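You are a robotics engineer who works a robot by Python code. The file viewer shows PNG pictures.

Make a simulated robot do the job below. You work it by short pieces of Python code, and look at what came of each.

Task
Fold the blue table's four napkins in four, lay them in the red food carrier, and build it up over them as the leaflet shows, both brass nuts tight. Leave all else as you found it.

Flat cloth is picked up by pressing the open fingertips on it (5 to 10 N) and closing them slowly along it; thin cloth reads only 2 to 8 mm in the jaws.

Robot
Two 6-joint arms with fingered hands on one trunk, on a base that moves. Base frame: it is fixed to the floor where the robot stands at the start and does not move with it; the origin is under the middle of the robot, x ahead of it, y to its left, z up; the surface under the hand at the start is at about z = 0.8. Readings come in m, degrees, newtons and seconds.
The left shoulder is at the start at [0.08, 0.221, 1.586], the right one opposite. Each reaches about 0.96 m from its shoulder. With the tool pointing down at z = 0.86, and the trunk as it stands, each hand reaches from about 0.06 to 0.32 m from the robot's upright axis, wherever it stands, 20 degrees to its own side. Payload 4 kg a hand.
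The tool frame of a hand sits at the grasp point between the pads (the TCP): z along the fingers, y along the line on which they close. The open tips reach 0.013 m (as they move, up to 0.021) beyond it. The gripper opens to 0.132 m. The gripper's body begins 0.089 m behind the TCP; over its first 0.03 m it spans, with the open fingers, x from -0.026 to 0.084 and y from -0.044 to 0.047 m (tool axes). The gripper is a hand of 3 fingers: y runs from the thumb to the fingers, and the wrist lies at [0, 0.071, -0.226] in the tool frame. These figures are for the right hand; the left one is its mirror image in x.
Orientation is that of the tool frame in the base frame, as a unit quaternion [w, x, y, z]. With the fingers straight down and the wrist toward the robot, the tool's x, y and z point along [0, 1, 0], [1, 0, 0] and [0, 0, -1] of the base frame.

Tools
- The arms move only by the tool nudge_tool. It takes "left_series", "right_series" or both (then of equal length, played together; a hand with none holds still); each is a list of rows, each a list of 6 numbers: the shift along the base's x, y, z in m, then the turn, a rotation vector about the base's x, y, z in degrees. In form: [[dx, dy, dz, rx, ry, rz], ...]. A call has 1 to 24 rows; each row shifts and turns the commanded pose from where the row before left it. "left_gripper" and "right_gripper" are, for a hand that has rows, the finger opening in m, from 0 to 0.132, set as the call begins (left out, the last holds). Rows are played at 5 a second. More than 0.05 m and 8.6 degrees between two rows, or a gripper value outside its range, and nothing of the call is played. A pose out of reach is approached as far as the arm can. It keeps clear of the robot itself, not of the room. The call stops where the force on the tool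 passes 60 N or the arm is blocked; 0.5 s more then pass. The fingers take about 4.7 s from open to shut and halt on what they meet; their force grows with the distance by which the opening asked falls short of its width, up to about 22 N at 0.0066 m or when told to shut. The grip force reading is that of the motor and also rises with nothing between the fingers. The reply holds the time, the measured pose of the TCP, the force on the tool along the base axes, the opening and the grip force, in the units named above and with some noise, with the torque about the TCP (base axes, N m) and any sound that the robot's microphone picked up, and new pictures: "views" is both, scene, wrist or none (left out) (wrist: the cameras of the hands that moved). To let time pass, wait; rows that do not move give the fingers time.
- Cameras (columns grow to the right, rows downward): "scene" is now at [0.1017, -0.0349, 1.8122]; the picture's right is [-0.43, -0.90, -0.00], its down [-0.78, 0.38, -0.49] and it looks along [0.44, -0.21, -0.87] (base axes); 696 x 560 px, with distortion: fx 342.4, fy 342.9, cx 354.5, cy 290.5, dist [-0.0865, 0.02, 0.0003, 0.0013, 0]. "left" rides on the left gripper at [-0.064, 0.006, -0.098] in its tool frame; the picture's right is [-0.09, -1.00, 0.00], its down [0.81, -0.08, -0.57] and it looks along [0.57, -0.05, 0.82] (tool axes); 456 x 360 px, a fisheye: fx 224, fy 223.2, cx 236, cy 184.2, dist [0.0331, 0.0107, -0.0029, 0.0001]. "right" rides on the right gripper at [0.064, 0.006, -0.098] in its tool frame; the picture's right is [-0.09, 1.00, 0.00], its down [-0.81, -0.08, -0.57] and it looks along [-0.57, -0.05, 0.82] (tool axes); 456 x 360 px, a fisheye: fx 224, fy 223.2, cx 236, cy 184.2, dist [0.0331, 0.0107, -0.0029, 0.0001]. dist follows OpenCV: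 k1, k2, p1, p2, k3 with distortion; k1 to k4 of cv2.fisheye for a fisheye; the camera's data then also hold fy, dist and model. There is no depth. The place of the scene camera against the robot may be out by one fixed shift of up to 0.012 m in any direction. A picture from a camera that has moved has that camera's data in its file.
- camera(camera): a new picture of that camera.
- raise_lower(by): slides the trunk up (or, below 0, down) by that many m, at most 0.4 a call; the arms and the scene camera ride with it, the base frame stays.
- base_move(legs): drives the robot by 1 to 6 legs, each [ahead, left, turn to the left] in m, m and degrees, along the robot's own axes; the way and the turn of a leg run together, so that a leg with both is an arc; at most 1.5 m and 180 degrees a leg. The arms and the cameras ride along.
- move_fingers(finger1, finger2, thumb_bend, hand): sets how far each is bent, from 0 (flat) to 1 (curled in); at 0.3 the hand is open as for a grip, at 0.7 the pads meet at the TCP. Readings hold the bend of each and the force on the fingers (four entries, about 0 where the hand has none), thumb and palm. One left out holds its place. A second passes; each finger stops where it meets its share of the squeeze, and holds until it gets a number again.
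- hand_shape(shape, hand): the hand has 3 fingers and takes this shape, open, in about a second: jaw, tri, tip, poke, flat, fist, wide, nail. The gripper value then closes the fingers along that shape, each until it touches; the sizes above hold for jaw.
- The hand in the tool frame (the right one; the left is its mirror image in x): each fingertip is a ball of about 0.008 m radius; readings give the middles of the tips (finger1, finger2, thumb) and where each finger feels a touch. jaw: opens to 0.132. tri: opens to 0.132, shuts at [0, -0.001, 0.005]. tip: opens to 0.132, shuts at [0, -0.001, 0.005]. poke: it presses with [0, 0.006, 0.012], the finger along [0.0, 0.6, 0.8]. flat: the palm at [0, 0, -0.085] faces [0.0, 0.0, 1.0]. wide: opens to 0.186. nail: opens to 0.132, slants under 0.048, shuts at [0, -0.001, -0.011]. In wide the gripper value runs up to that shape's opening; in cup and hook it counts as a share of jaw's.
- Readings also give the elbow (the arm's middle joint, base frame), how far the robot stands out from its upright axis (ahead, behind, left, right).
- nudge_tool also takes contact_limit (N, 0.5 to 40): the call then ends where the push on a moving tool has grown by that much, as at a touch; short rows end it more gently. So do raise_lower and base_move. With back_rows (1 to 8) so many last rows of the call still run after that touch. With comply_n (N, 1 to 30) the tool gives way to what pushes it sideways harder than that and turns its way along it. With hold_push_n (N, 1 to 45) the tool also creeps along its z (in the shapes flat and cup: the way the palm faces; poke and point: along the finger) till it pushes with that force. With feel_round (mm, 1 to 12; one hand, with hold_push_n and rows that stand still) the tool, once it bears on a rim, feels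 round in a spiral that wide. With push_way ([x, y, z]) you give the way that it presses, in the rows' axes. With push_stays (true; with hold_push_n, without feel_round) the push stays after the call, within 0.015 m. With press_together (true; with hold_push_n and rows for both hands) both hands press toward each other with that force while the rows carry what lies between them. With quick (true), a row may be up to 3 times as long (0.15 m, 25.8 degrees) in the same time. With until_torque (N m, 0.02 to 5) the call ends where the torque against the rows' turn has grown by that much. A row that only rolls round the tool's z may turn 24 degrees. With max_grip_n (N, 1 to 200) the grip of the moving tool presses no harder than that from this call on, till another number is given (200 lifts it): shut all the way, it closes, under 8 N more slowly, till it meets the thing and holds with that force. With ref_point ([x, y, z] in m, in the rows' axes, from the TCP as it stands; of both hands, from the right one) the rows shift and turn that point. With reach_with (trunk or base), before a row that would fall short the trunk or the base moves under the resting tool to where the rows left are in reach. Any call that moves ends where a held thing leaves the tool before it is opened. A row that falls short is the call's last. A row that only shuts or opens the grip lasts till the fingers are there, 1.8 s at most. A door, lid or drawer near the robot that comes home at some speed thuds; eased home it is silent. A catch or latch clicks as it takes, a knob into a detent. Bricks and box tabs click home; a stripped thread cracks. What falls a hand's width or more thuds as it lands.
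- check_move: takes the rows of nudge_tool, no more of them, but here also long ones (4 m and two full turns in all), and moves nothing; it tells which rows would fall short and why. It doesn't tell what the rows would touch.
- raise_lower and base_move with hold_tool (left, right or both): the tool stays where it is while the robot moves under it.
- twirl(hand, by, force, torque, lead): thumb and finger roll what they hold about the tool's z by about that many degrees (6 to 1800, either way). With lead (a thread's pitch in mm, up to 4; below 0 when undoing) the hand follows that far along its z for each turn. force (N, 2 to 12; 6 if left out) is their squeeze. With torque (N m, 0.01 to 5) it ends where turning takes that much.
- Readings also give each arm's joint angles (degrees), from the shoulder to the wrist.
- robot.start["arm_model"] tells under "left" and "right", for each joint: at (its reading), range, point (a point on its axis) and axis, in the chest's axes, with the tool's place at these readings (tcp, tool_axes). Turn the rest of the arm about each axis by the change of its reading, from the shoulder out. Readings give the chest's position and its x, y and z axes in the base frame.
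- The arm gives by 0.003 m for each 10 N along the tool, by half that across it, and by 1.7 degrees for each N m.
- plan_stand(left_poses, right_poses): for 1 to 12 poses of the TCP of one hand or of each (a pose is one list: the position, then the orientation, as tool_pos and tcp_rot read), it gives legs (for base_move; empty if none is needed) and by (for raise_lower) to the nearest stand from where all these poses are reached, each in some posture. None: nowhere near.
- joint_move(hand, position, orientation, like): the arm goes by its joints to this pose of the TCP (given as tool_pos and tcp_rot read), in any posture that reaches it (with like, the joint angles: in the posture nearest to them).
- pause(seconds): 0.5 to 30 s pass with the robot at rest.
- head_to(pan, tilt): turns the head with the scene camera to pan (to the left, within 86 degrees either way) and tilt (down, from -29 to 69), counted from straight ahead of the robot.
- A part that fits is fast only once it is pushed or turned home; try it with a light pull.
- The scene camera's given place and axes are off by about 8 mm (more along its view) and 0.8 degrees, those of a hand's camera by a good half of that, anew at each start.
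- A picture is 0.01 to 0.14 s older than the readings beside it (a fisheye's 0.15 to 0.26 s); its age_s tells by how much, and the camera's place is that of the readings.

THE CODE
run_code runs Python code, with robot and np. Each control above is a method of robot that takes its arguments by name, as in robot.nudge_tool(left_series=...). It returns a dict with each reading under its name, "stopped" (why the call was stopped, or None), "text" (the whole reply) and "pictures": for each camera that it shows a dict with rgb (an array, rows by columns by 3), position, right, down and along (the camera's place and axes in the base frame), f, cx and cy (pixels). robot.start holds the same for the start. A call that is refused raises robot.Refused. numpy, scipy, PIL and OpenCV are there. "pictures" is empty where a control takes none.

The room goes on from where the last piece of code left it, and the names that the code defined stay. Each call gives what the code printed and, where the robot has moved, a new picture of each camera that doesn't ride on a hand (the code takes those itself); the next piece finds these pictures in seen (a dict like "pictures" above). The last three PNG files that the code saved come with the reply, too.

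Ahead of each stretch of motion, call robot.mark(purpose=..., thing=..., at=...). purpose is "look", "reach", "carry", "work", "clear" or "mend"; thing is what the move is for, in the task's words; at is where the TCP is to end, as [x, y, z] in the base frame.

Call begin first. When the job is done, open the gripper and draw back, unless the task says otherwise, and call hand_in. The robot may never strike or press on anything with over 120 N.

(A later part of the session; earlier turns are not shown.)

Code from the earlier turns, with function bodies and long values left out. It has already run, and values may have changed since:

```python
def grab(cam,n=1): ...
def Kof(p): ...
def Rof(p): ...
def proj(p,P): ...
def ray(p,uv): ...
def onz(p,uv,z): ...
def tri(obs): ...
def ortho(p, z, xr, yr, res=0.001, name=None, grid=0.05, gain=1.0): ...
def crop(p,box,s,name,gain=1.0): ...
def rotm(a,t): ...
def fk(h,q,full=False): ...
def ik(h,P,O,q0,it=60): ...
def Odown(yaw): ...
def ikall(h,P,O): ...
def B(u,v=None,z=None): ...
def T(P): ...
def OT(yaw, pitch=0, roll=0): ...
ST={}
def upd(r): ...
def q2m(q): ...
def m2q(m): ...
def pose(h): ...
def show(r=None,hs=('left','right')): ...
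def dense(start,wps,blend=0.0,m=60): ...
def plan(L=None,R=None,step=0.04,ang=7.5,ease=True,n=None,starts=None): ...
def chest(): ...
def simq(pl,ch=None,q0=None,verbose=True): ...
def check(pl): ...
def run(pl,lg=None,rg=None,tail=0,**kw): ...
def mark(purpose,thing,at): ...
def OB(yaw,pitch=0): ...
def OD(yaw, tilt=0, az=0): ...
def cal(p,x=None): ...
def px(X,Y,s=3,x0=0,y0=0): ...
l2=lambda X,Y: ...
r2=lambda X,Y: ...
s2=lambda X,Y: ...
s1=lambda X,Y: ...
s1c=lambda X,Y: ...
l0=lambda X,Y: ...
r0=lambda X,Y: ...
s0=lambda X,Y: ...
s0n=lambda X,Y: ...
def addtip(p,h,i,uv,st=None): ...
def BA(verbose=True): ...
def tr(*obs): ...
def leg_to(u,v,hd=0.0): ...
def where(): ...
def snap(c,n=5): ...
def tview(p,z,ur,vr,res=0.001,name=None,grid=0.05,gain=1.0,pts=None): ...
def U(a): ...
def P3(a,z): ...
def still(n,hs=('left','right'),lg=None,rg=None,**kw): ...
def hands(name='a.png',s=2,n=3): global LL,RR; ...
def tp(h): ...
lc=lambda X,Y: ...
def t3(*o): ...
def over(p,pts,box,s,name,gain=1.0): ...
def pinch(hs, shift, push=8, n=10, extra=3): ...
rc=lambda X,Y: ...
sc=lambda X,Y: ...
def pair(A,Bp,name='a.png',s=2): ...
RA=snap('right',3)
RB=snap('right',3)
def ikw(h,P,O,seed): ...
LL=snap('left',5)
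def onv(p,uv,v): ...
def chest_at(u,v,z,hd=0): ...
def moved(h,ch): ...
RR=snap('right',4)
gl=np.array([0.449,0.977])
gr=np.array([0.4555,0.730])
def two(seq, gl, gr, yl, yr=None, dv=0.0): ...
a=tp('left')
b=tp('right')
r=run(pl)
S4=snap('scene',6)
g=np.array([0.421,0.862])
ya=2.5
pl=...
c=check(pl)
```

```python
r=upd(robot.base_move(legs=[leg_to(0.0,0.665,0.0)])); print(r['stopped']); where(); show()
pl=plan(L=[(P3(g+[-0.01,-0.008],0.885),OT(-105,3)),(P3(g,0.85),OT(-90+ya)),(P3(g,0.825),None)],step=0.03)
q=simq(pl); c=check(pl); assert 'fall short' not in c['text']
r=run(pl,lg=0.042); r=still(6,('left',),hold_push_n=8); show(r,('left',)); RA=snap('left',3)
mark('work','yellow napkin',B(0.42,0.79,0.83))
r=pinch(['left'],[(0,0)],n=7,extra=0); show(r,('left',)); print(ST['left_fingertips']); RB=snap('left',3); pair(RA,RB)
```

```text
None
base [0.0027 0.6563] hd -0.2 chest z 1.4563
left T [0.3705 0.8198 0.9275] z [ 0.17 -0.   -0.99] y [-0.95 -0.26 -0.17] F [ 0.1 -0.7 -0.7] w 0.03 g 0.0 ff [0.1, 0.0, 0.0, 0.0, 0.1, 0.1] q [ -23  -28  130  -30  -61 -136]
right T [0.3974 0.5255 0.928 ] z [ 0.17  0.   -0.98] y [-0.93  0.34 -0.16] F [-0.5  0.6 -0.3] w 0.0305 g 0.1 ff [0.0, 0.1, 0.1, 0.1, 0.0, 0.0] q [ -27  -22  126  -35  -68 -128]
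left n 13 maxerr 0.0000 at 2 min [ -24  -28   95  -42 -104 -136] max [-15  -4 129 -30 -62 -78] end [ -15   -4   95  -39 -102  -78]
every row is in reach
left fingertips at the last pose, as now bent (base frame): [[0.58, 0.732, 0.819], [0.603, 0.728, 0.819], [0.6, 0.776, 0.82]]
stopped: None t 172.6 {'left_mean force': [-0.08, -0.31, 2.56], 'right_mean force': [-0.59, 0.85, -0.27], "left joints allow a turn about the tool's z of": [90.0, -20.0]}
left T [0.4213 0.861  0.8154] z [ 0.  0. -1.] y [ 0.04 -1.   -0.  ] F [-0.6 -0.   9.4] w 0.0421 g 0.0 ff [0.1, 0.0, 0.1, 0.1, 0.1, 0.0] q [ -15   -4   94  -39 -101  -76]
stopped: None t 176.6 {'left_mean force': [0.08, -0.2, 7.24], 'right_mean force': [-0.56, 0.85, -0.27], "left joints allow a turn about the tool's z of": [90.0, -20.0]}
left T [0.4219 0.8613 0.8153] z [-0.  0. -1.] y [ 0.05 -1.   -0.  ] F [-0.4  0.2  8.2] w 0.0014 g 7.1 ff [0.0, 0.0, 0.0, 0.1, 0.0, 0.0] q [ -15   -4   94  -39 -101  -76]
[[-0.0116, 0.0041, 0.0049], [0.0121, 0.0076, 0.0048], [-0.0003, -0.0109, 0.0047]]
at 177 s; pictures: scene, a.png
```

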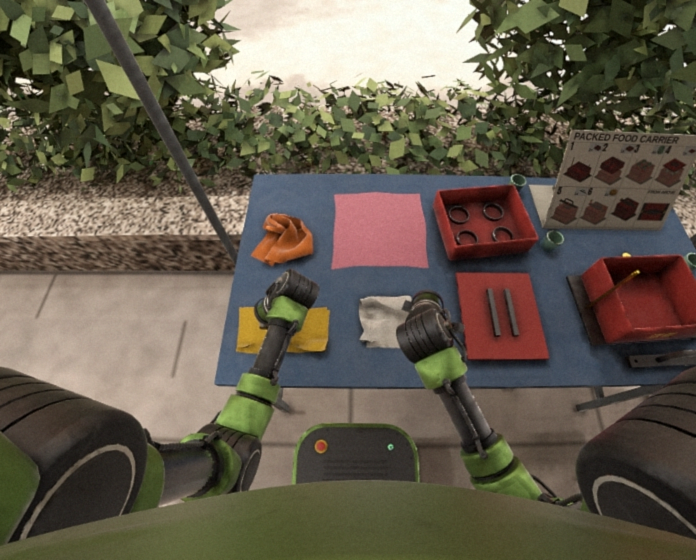

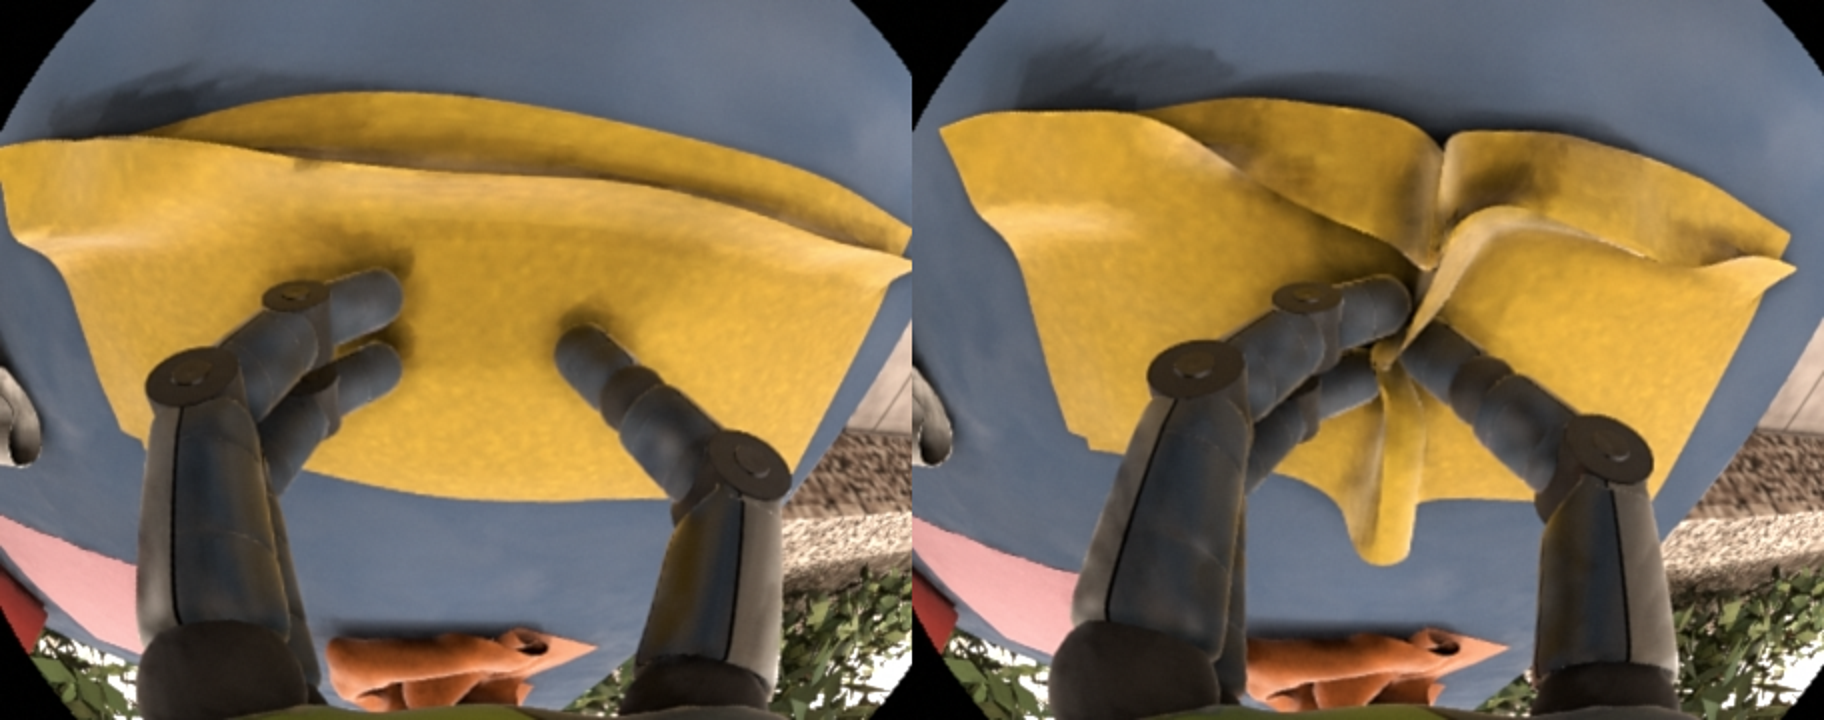

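```python
pl=plan(L=[(P3(g,0.84),None)],step=0.012); r=run(pl,max_grip_n=200)
r=upd(robot.raise_lower(by=0.12)); where(); show(r); hands(); S4=snap('scene',4); crop(S4,(220,220,400,380),6,'c.png')
```

```text
base [0.0027 0.6563] hd -0.2 chest z 1.5759
stopped: None t 180.0 {}
left T [0.4209 0.8622 0.9563] z [-0.  0. -1.] y [ 0.04 -1.   -0.  ] F [-0.2 -0.2 -0.6] w 0.0019 g 22.0 ff [0.1, 0.0, 0.0, 0.0, 0.0, 0.0] q [ -15   -4   98  -39 -104  -79]
right T [0.3976 0.525  1.0475] z [ 0.18  0.   -0.98] y [-0.93  0.34 -0.16] F [ 0.7 -0.2 -0.4] w 0.0305 g 0.0 ff [0.0, 0.0, 0.0, 0.0, 0.0, 0.1] q [ -27  -22  126  -35  -68 -128]
at 182 s; pictures: scene, a.png, c.png
```

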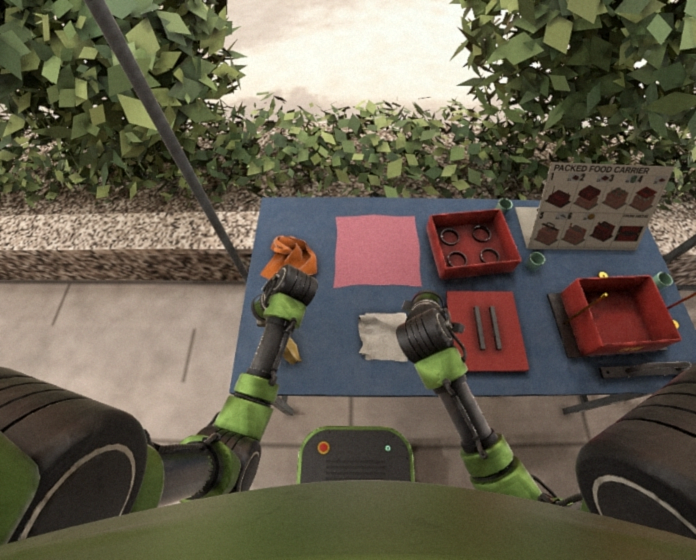

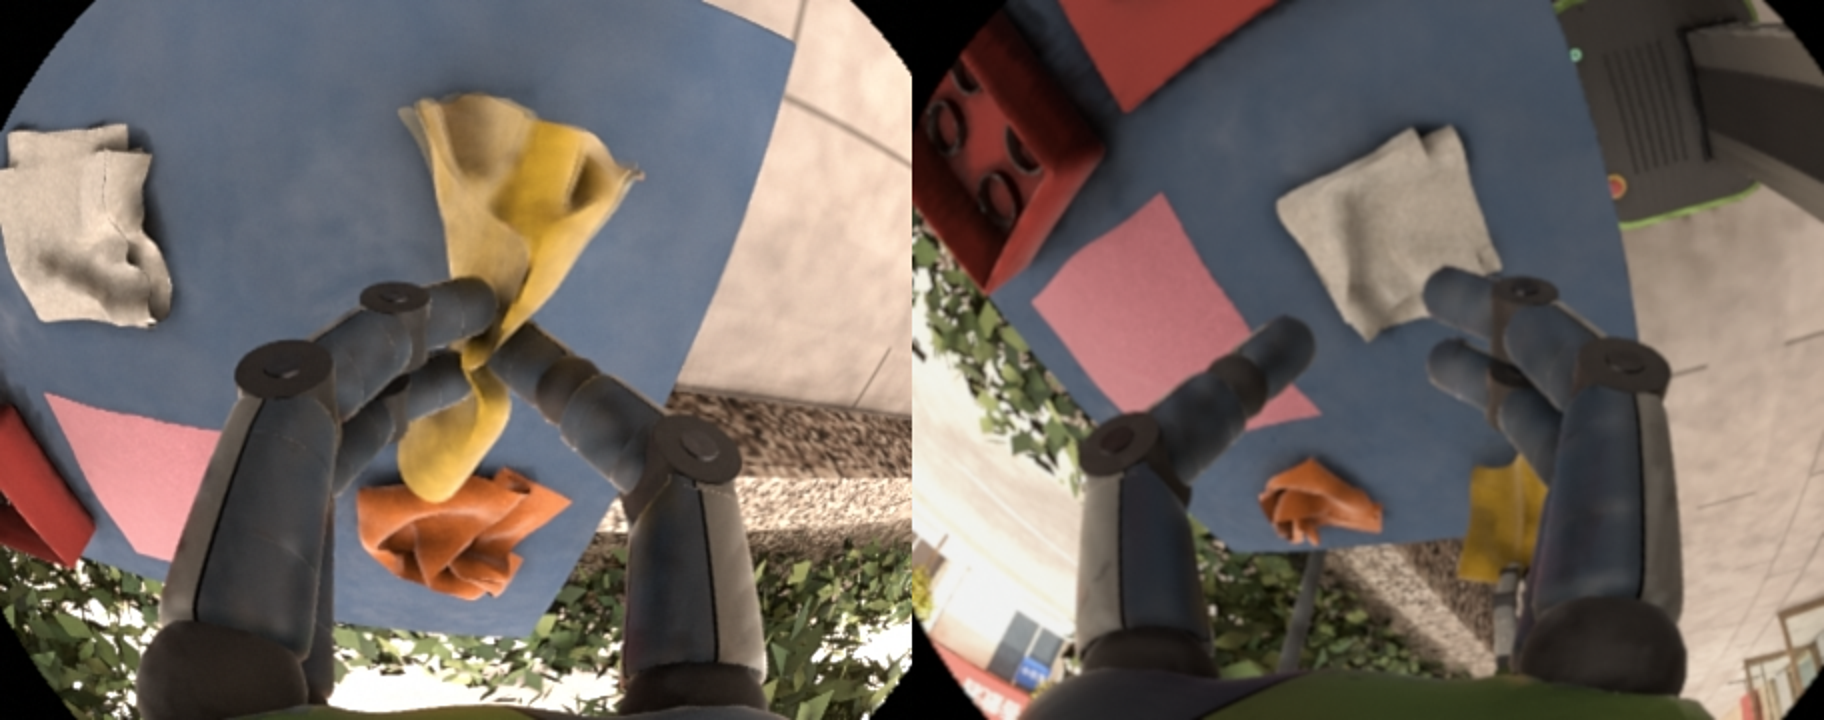

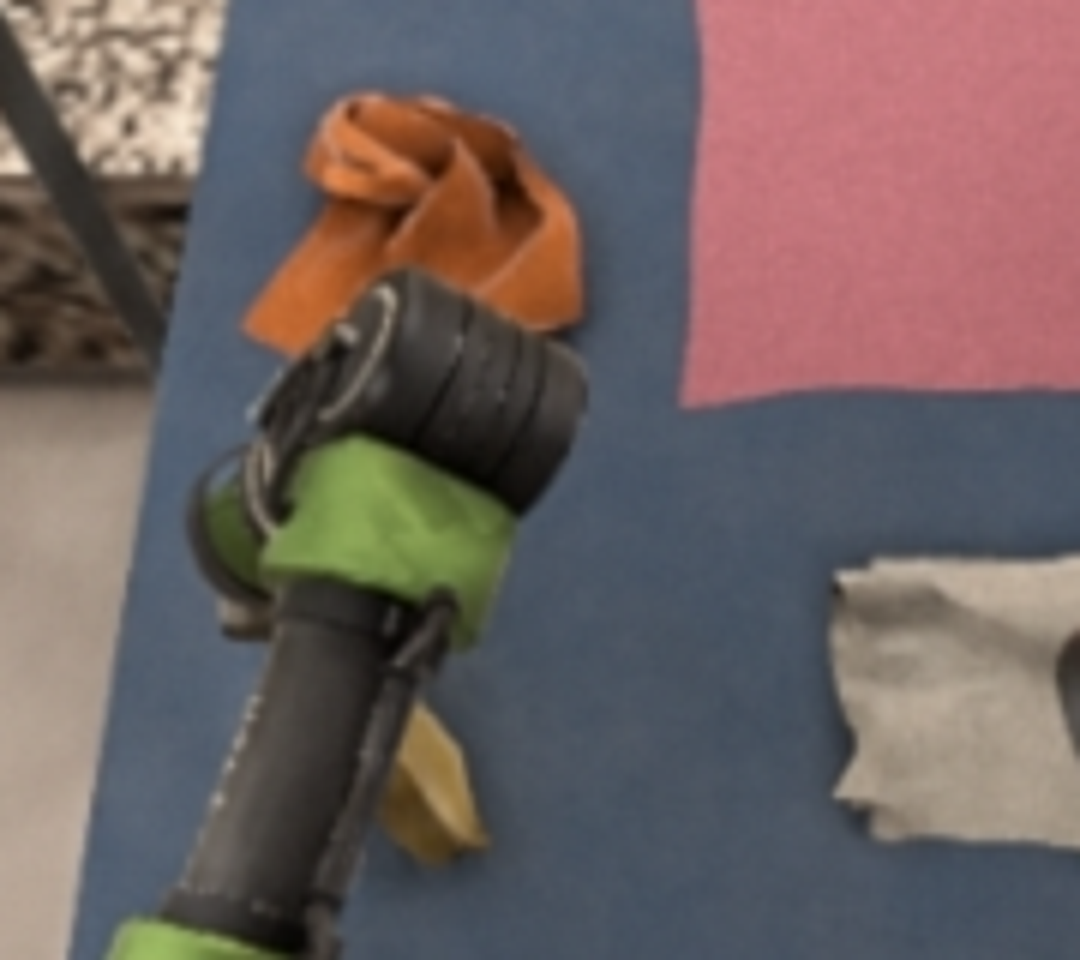

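```python
W=[(B(0.42,0.94,0.955),OT(-90,0,5)),(B(0.42,0.925,0.935),OT(-90,0,7)),(B(0.42,0.875,0.905),OT(-90,0,10)),(B(0.42,0.81,0.862),OT(-90,0,14)),(B(0.42,0.765,0.83),OT(-90,0,18))]
pl=plan(L=W,step=0.022); simq(pl); c=check(pl); assert 'fall short' not in c['text']
r=run(pl); RA=snap('left',3); mark('clear','yellow napkin',B(0.42,0.76,0.87)); r=still(4,('left',),lg=0.034)
pl=plan(L=[(B(0.42,0.755,0.85),OT(-90,0,12)),(B(0.42,0.765,0.885),OT(-90,0,3))],step=0.025); r=run(pl); show(r)
hands(n=4); S4=snap('scene',8); tview(LL,0.81,(0.3,0.55),(0.68,0.98),0.0003,'b.png',grid=0.02); crop(S4,(230,280,370,400),7,'c.png')
```

```text
left n 15 maxerr 0.0002 at 1 min [ -37   -6   42  -47 -104  -87] max [ -6  17  98 -39 -95 -44] end [ -37   17   42  -44 -100  -44]
every row is in reach
left fingertips at the last pose, as now bent (base frame): [[0.561, 0.659, 0.824], [0.584, 0.65, 0.824], [0.575, 0.669, 0.83]]
stopped: None t 188.4 {"left joints allow a turn about the tool's z of": [100.0, -30.0]}
left T [0.4194 0.7648 0.8851] z [-0.    0.05 -1.  ] y [-0.   -1.   -0.05] F [ 0.5 -0.4 -0.1] w 0.034 g 0.1 ff [0.0, 0.0, 0.1, 0.1, 0.1, 0.1] q [ -30    4   76  -37 -102  -60]
right T [0.3976 0.5249 1.048 ] z [ 0.18  0.   -0.98] y [-0.93  0.34 -0.16] F [ 0.8 -0.1 -0.7] w 0.0305 g 0.1 ff [0.0, 0.1, 0.0, 0.0, 0.0, 0.0] q [ -27  -22  126  -35  -68 -128]
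at 188 s; pictures: scene, a.png, b.png, c.png
```

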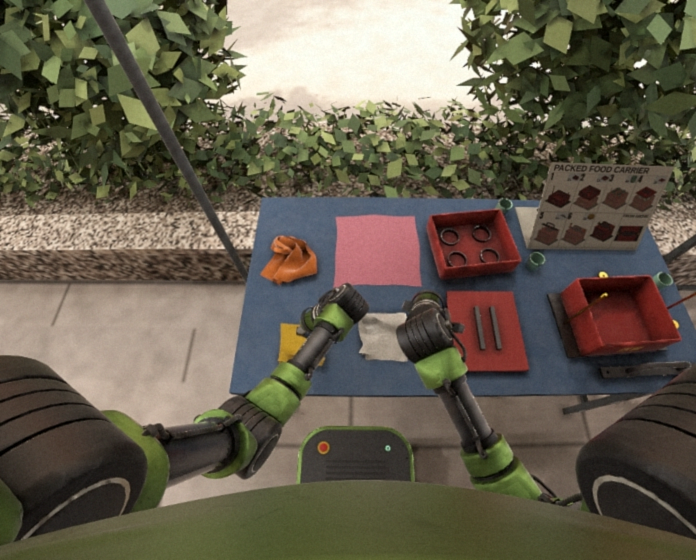

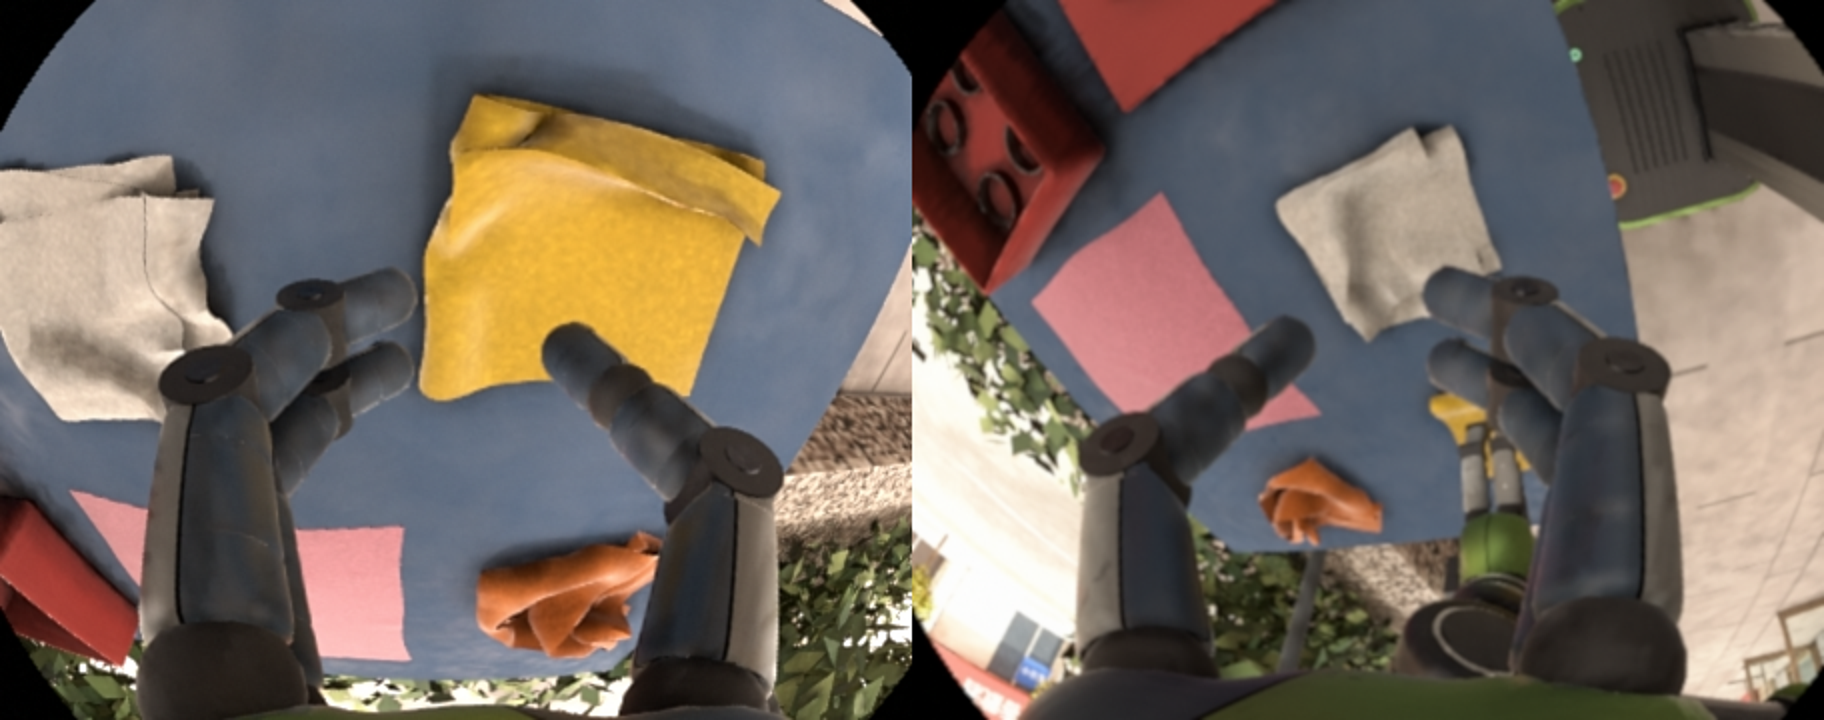

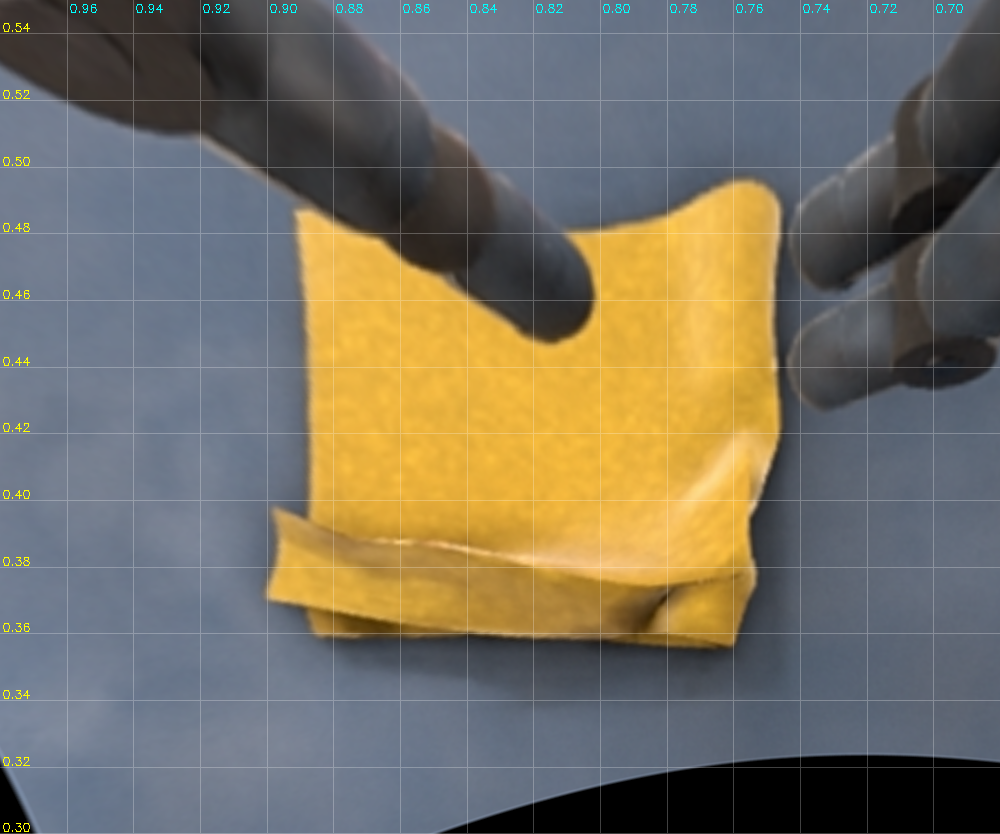

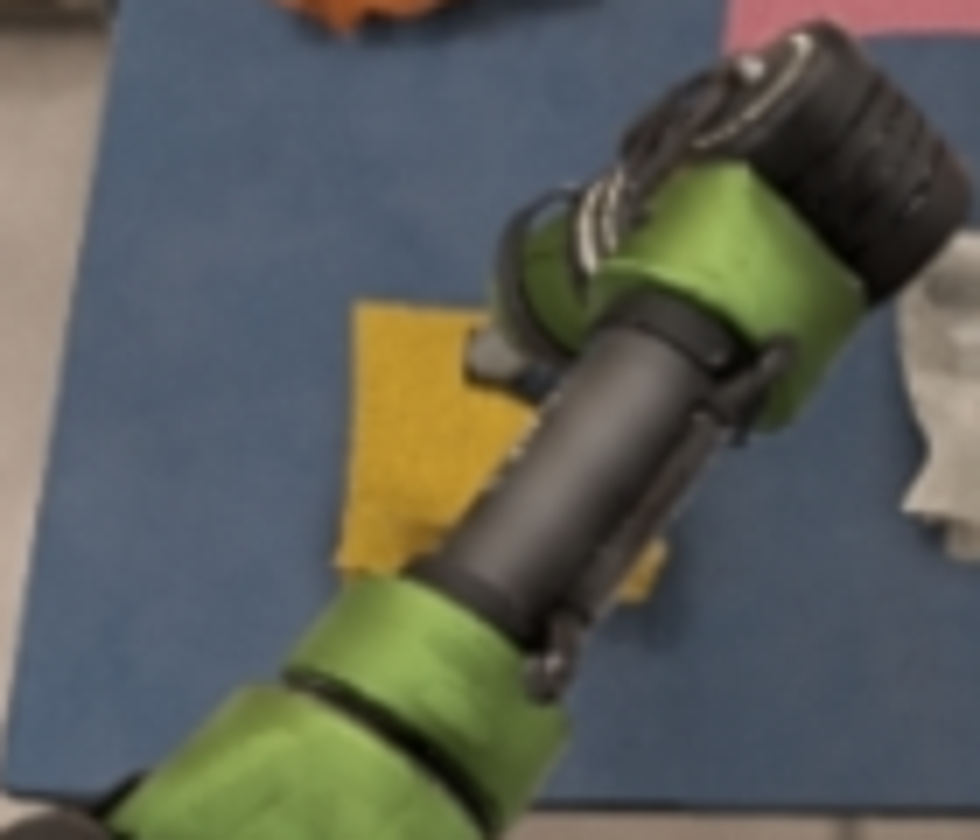

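```python
g=np.array([0.418,0.768]); ya=0
mark('reach','yellow napkin',P3(g,0.815))
pl=plan(L=[(P3(g,0.85),OT(-90+ya)),(P3(g,0.825),None)],step=0.025); simq(pl); r=run(pl)
r=still(6,('left',),hold_push_n=8); show(r,('left',)); RA=snap('left',3)
r=pinch(['left'],[(0,0)],n=6,extra=0); show(r,('left',)); print(ST['left_fingertips']); RB=snap('left',3); pair(RA,RB)
```

```text
left n 4 maxerr 0.0000 at 0 min [ -30    4   63  -37 -102  -61] max [-29   6  76 -34 -91 -55] end [-29   6  63 -34 -91 -55]
stopped: None t 191.3 {'left_mean force': [-0.52, 0.17, 3.23], 'left_touch': [None, [0.0118, 0.0255, 0.0149], None], 'right_mean force': [0.81, -0.34, -0.82], "left joints allow a turn about the tool's z of": [100.0, -240.0]}
left T [0.4185 0.7678 0.8156] z [-0.    0.01 -1.  ] y [-0.   -1.   -0.01] F [-1.3  0.2  9.6] w 0.0346 g 0.1 ff [0.0, 0.7, 0.0, 0.0, 0.0, 0.0] q [-29   7  60 -35 -90 -54]
stopped: None t 194.5 {'left_mean force': [0.61, -0.33, 7.52], 'right_mean force': [0.8, -0.3, -0.73], "left joints allow a turn about the tool's z of": [100.0, -240.0]}
left T [0.4194 0.7675 0.8154] z [ 0.  0. -1.] y [-0. -1. -0.] F [ 0.5 -0.1  7.9] w 0.0078 g 6.9 ff [0.0, 0.0, 0.0, 0.0, 0.0, 0.0] q [-29   7  60 -35 -89 -54]
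[[-0.0123, 0.002, 0.0045], [0.0121, 0.0044, 0.0054], [0.0002, -0.0197, 0.0029]]
at 195 s; pictures: scene, a.png
```

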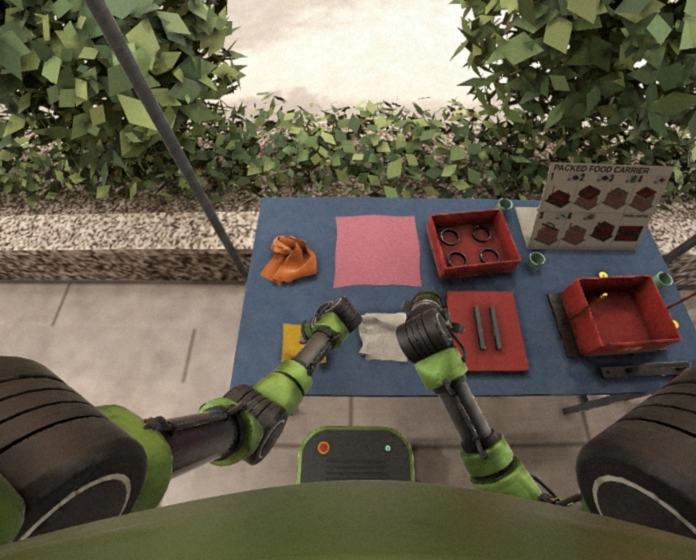

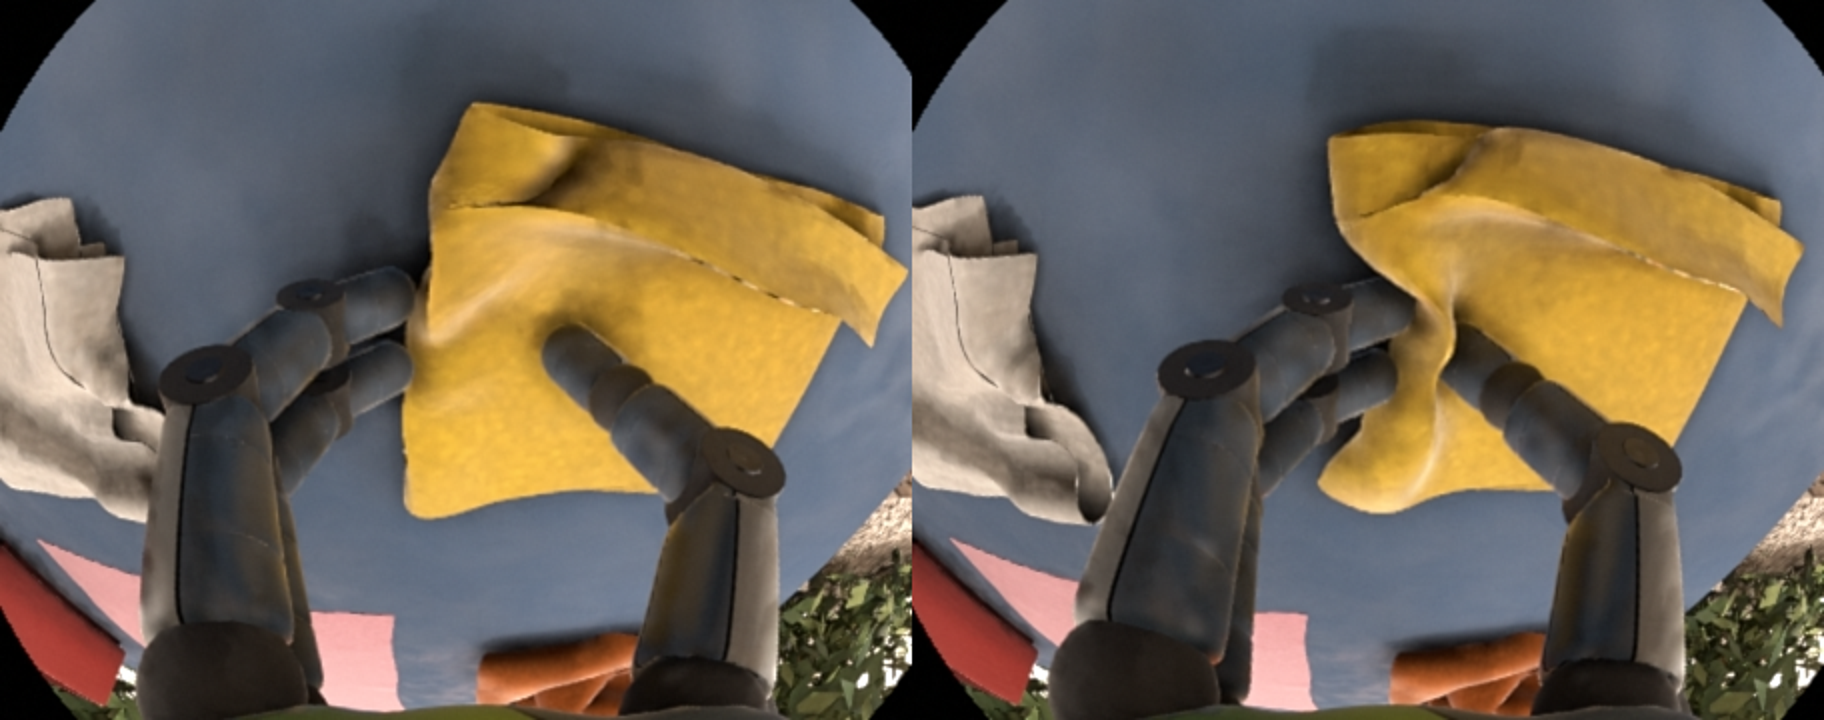

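```python
def clearance(pl):
    cp,cR=chest(); q={h:np.array(ST[h+'_joint angles'],float) for h in('left','right')}; m=9
    n=len(next(iter(pl.values()))['P'])
    for i in range(n):
        S={}
        for h in q:
            if h in pl: q[h],_=ik(h,cR.T@(pl[h]['P'][i]-cp),cR.T@pl[h]['O'][i],q[h],20)
            P,O,pts,_=fk(h,q[h],True)
            S[h]=np.vstack([np.linspace(pts[2],pts[4],8),np.linspace(pts[4],P-O[:,2]*0.1,4),[P-O[:,2]*0.04]])
        m=min(m,np.linalg.norm(S['left'][:,None]-S['right'][None],axis=2).min())
    print('min axis distance between arms %.3f'%m); return m
def go(pl,**kw):
    simq(pl); c=robot.check_move(**{h+'_series':d['rows'][:24] for h,d in pl.items()})
    assert 'fall short' not in c['text'], c['text'][:500]
    return run(pl,**kw)
pl=plan(L=[(B(0.42,0.78,0.87),None),(B(0.43,0.815,0.965),OT(-100)),(B(0.5,0.83,1.04),OT(-135)),(B(0.60,0.83,1.09),OT(-165))],
        R=[(B(0.41,0.51,1.02),OT(150,8)),(B(0.435,0.50,0.955),OT(125,4)),(B(0.45,0.51,0.895),OT(100)),(B(0.455,0.518,0.865),OT(90))],step=0.035)
assert clearance(pl)>0.12
mark('reach','white napkin',B(0.455,0.52,0.815))
r=go(pl,rg=0.034,max_grip_n=200); show(r); hands(); tview(RR,0.81,(0.34,0.57),(0.45,0.70),0.0003,'b.png',grid=0.02)
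```

```text
min axis distance between arms 0.180
left n 15 maxerr 0.0000 at 2 min [ -29   -3   60  -40 -101 -157] max [ -9  14 105 -16 -75 -54] end [  -9   14   99  -16  -75 -157]
right n 15 maxerr 0.0001 at 15 min [ -27  -22   70  -41  -93 -129] max [-21   6 125 -35 -68 -65] end [-22   6  70 -37 -93 -65]
stopped: None t 198.2 {"left joints allow a turn about the tool's z of": [10.0, -80.0], "right joints allow a turn about the tool's z of": [250.0, -90.0]}
left T [0.5994 0.8312 1.0869] z [-0.01 -0.   -1.  ] y [-0.97 -0.26  0.01] F [-0.4 -0.6 -0.6] w 0.0065 g 22.0 ff [0.0, 0.0, 0.0, 0.0, 0.0, 0.1] q [  -9   13   99  -15  -76 -157]
right T [0.4551 0.5184 0.8649] z [-0. -0. -1.] y [-0.  1. -0.] F [-0.3  0.6  0.2] w 0.034 g 0.0 ff [0.0, 0.0, 0.0, 0.1, 0.0, 0.0] q [-22   6  70 -37 -93 -65]
at 199 s; pictures: scene, a.png, b.png
```

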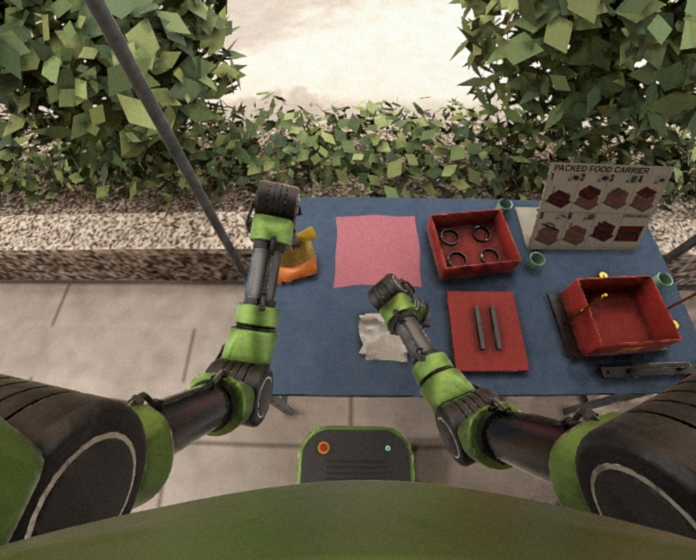

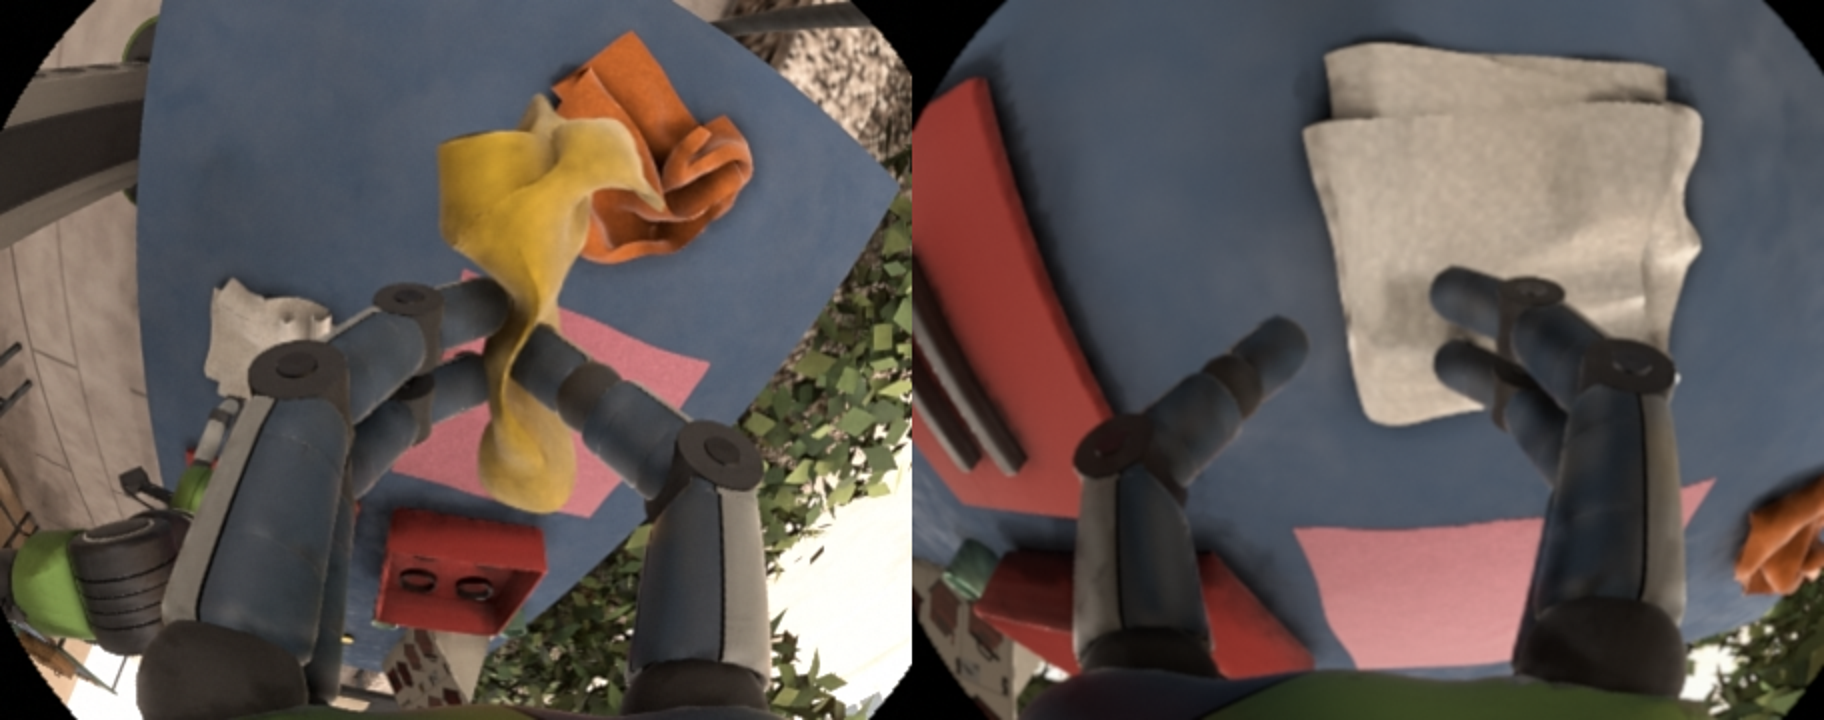

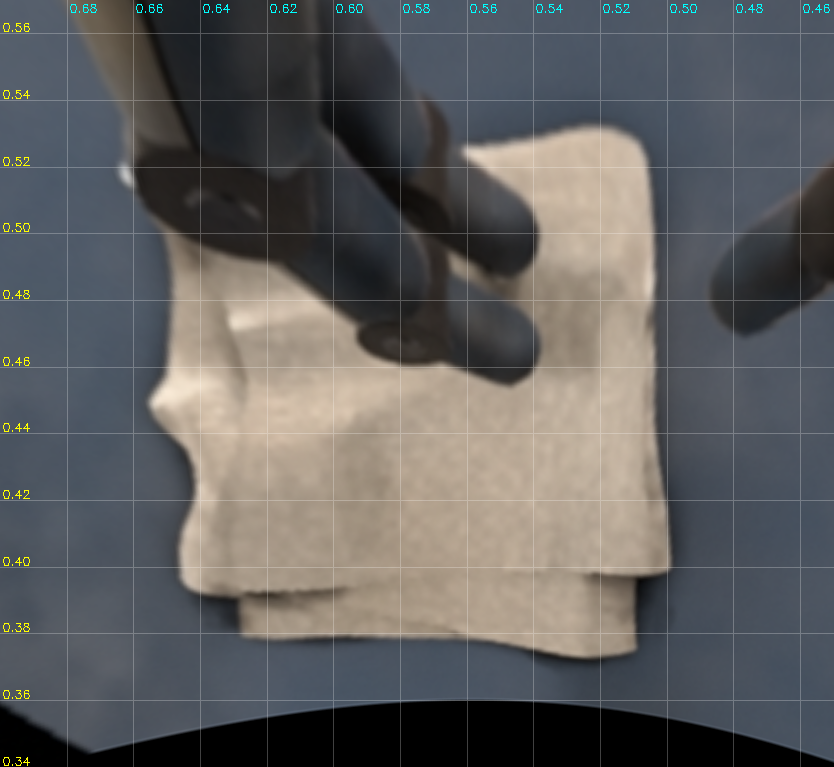

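```python
g=np.array([0.457,0.521])
r=go(plan(R=[(P3(g,0.825),None)],step=0.02)); r=still(6,('right',),hold_push_n=8)
r=pinch(['right'],[(0,0)],n=6,extra=0); show(r,('right',)); print(ST['right_fingertips']); RA=snap('right',3)
mark('carry','white napkin',B(0.455,-0.165,0.84))
pl=plan(R=[(B(0.457,0.53,0.87),None),(B(0.46,0.53,0.965),OT(105)),(B(0.52,0.52,1.04),OT(140)),(B(0.60,0.51,1.09),OT(172))],step=0.035)
assert clearance(pl)>0.12
r=go(pl,max_grip_n=200); show(r); RB=snap('right',3); pair(RA,RB); S4=snap('scene',4); crop(S4,(230,180,460,340),5,'c.png')
```

```text
right n 4 maxerr 0.0002 at 4 min [-22   6  58 -37 -93 -65] max [-22  10  70 -37 -87 -60] end [-22  10  58 -37 -87 -60]
stopped: None t 205.1 {'left_mean force': [-0.34, -0.11, -0.57], 'right_mean force': [1.03, 0.34, 7.43], "right joints allow a turn about the tool's z of": [250.0, -100.0]}
right T [0.4589 0.5218 0.8157] z [ 0. -0. -1.] y [-0.  1. -0.] F [0.2 0.6 8. ] w 0.0 g 7.3 ff [0.0, 0.0, 0.0, 0.1, 0.1, 0.0] q [-22  11  55 -37 -85 -58]
[[0.0124, 0.0101, 0.0055], [-0.0119, 0.009, 0.0049], [-0.0001, -0.0079, 0.0051]]
min axis distance between arms 0.248
right n 15 maxerr 0.0000 at 2 min [ -24    2   55  -40  -99 -163] max [-10  14 102 -12 -74 -58] end [ -10   14   99  -12  -74 -163]
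stopped: None t 208.6 {"right joints allow a turn about the tool's z of": [80.0, 0.0]}
left T [0.5993 0.8308 1.087 ] z [-0.01 -0.   -1.  ] y [-0.96 -0.26  0.01] F [-0.2 -0.5 -0.1] w 0.0065 g 21.5 ff [0.1, 0.1, 0.0, 0.0, 0.0, 0.0] q [  -9   13   99  -15  -75 -157]
right T [0.5983 0.5082 1.0869] z [-0. -0. -1.] y [-0.99  0.14  0.  ] F [ 0.2 -0.2  0.9] w 0.0 g 22.1 ff [0.1, 0.0, 0.0, 0.1, 0.0, 0.1] q [ -10   13   99  -12  -74 -162]
at 210 s; pictures: scene, a.png, c.png
```

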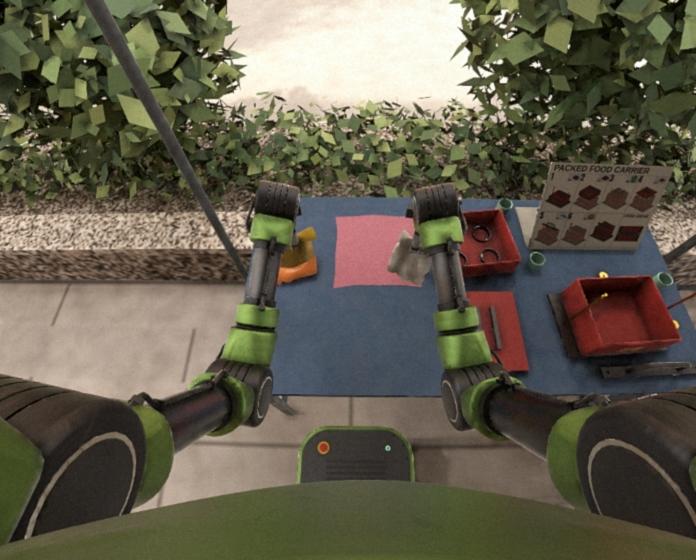

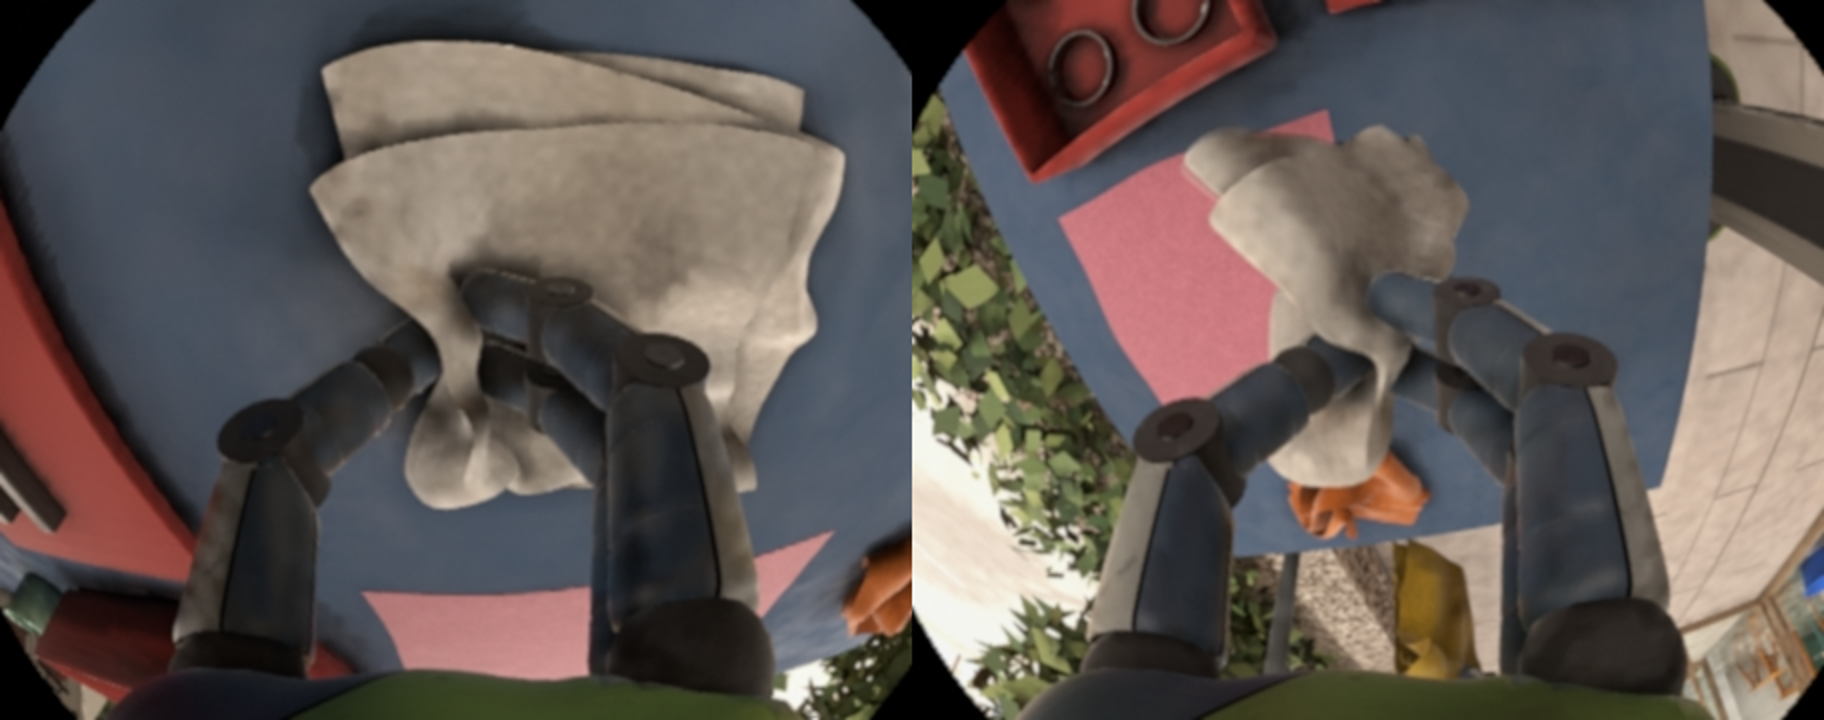

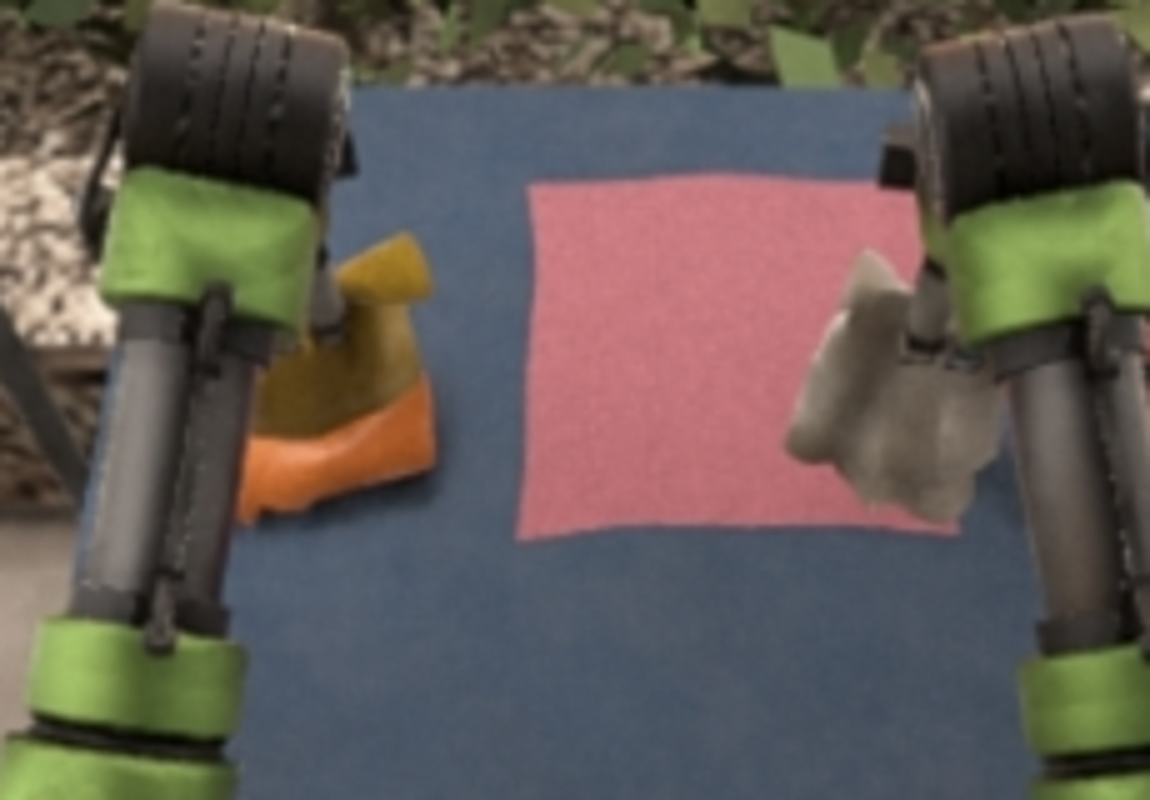

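```python
r=upd(robot.base_move(legs=[leg_to(0.03,-0.14,3.7)])); print(r['stopped']); where(); show()
hands(n=4); S4=snap('scene',8); crop(S4,(240,140,500,400),4.5,'c.png',1.2)
```

```text
None
base [ 0.026 -0.141] hd 2.7 chest z 1.576
left T [0.6127 0.0592 1.087 ] z [-0.01 -0.   -1.  ] y [-0.95 -0.31  0.01] F [ 0.2 -0.1 -0.4] w 0.0065 g 22.1 ff [0.0, 0.0, 0.0, 0.0, 0.0, 0.1] q [  -9   13   99  -15  -75 -157]
right T [ 0.6275 -0.2629  1.0876] z [-0. -0. -1.] y [-1.    0.09  0.  ] F [ 0.2  0.8 -0.4] w 0.0 g 21.7 ff [0.1, 0.1, 0.0, 0.0, 0.0, 0.0] q [ -10   13   99  -12  -74 -162]
at 215 s; pictures: scene, a.png, c.png
```

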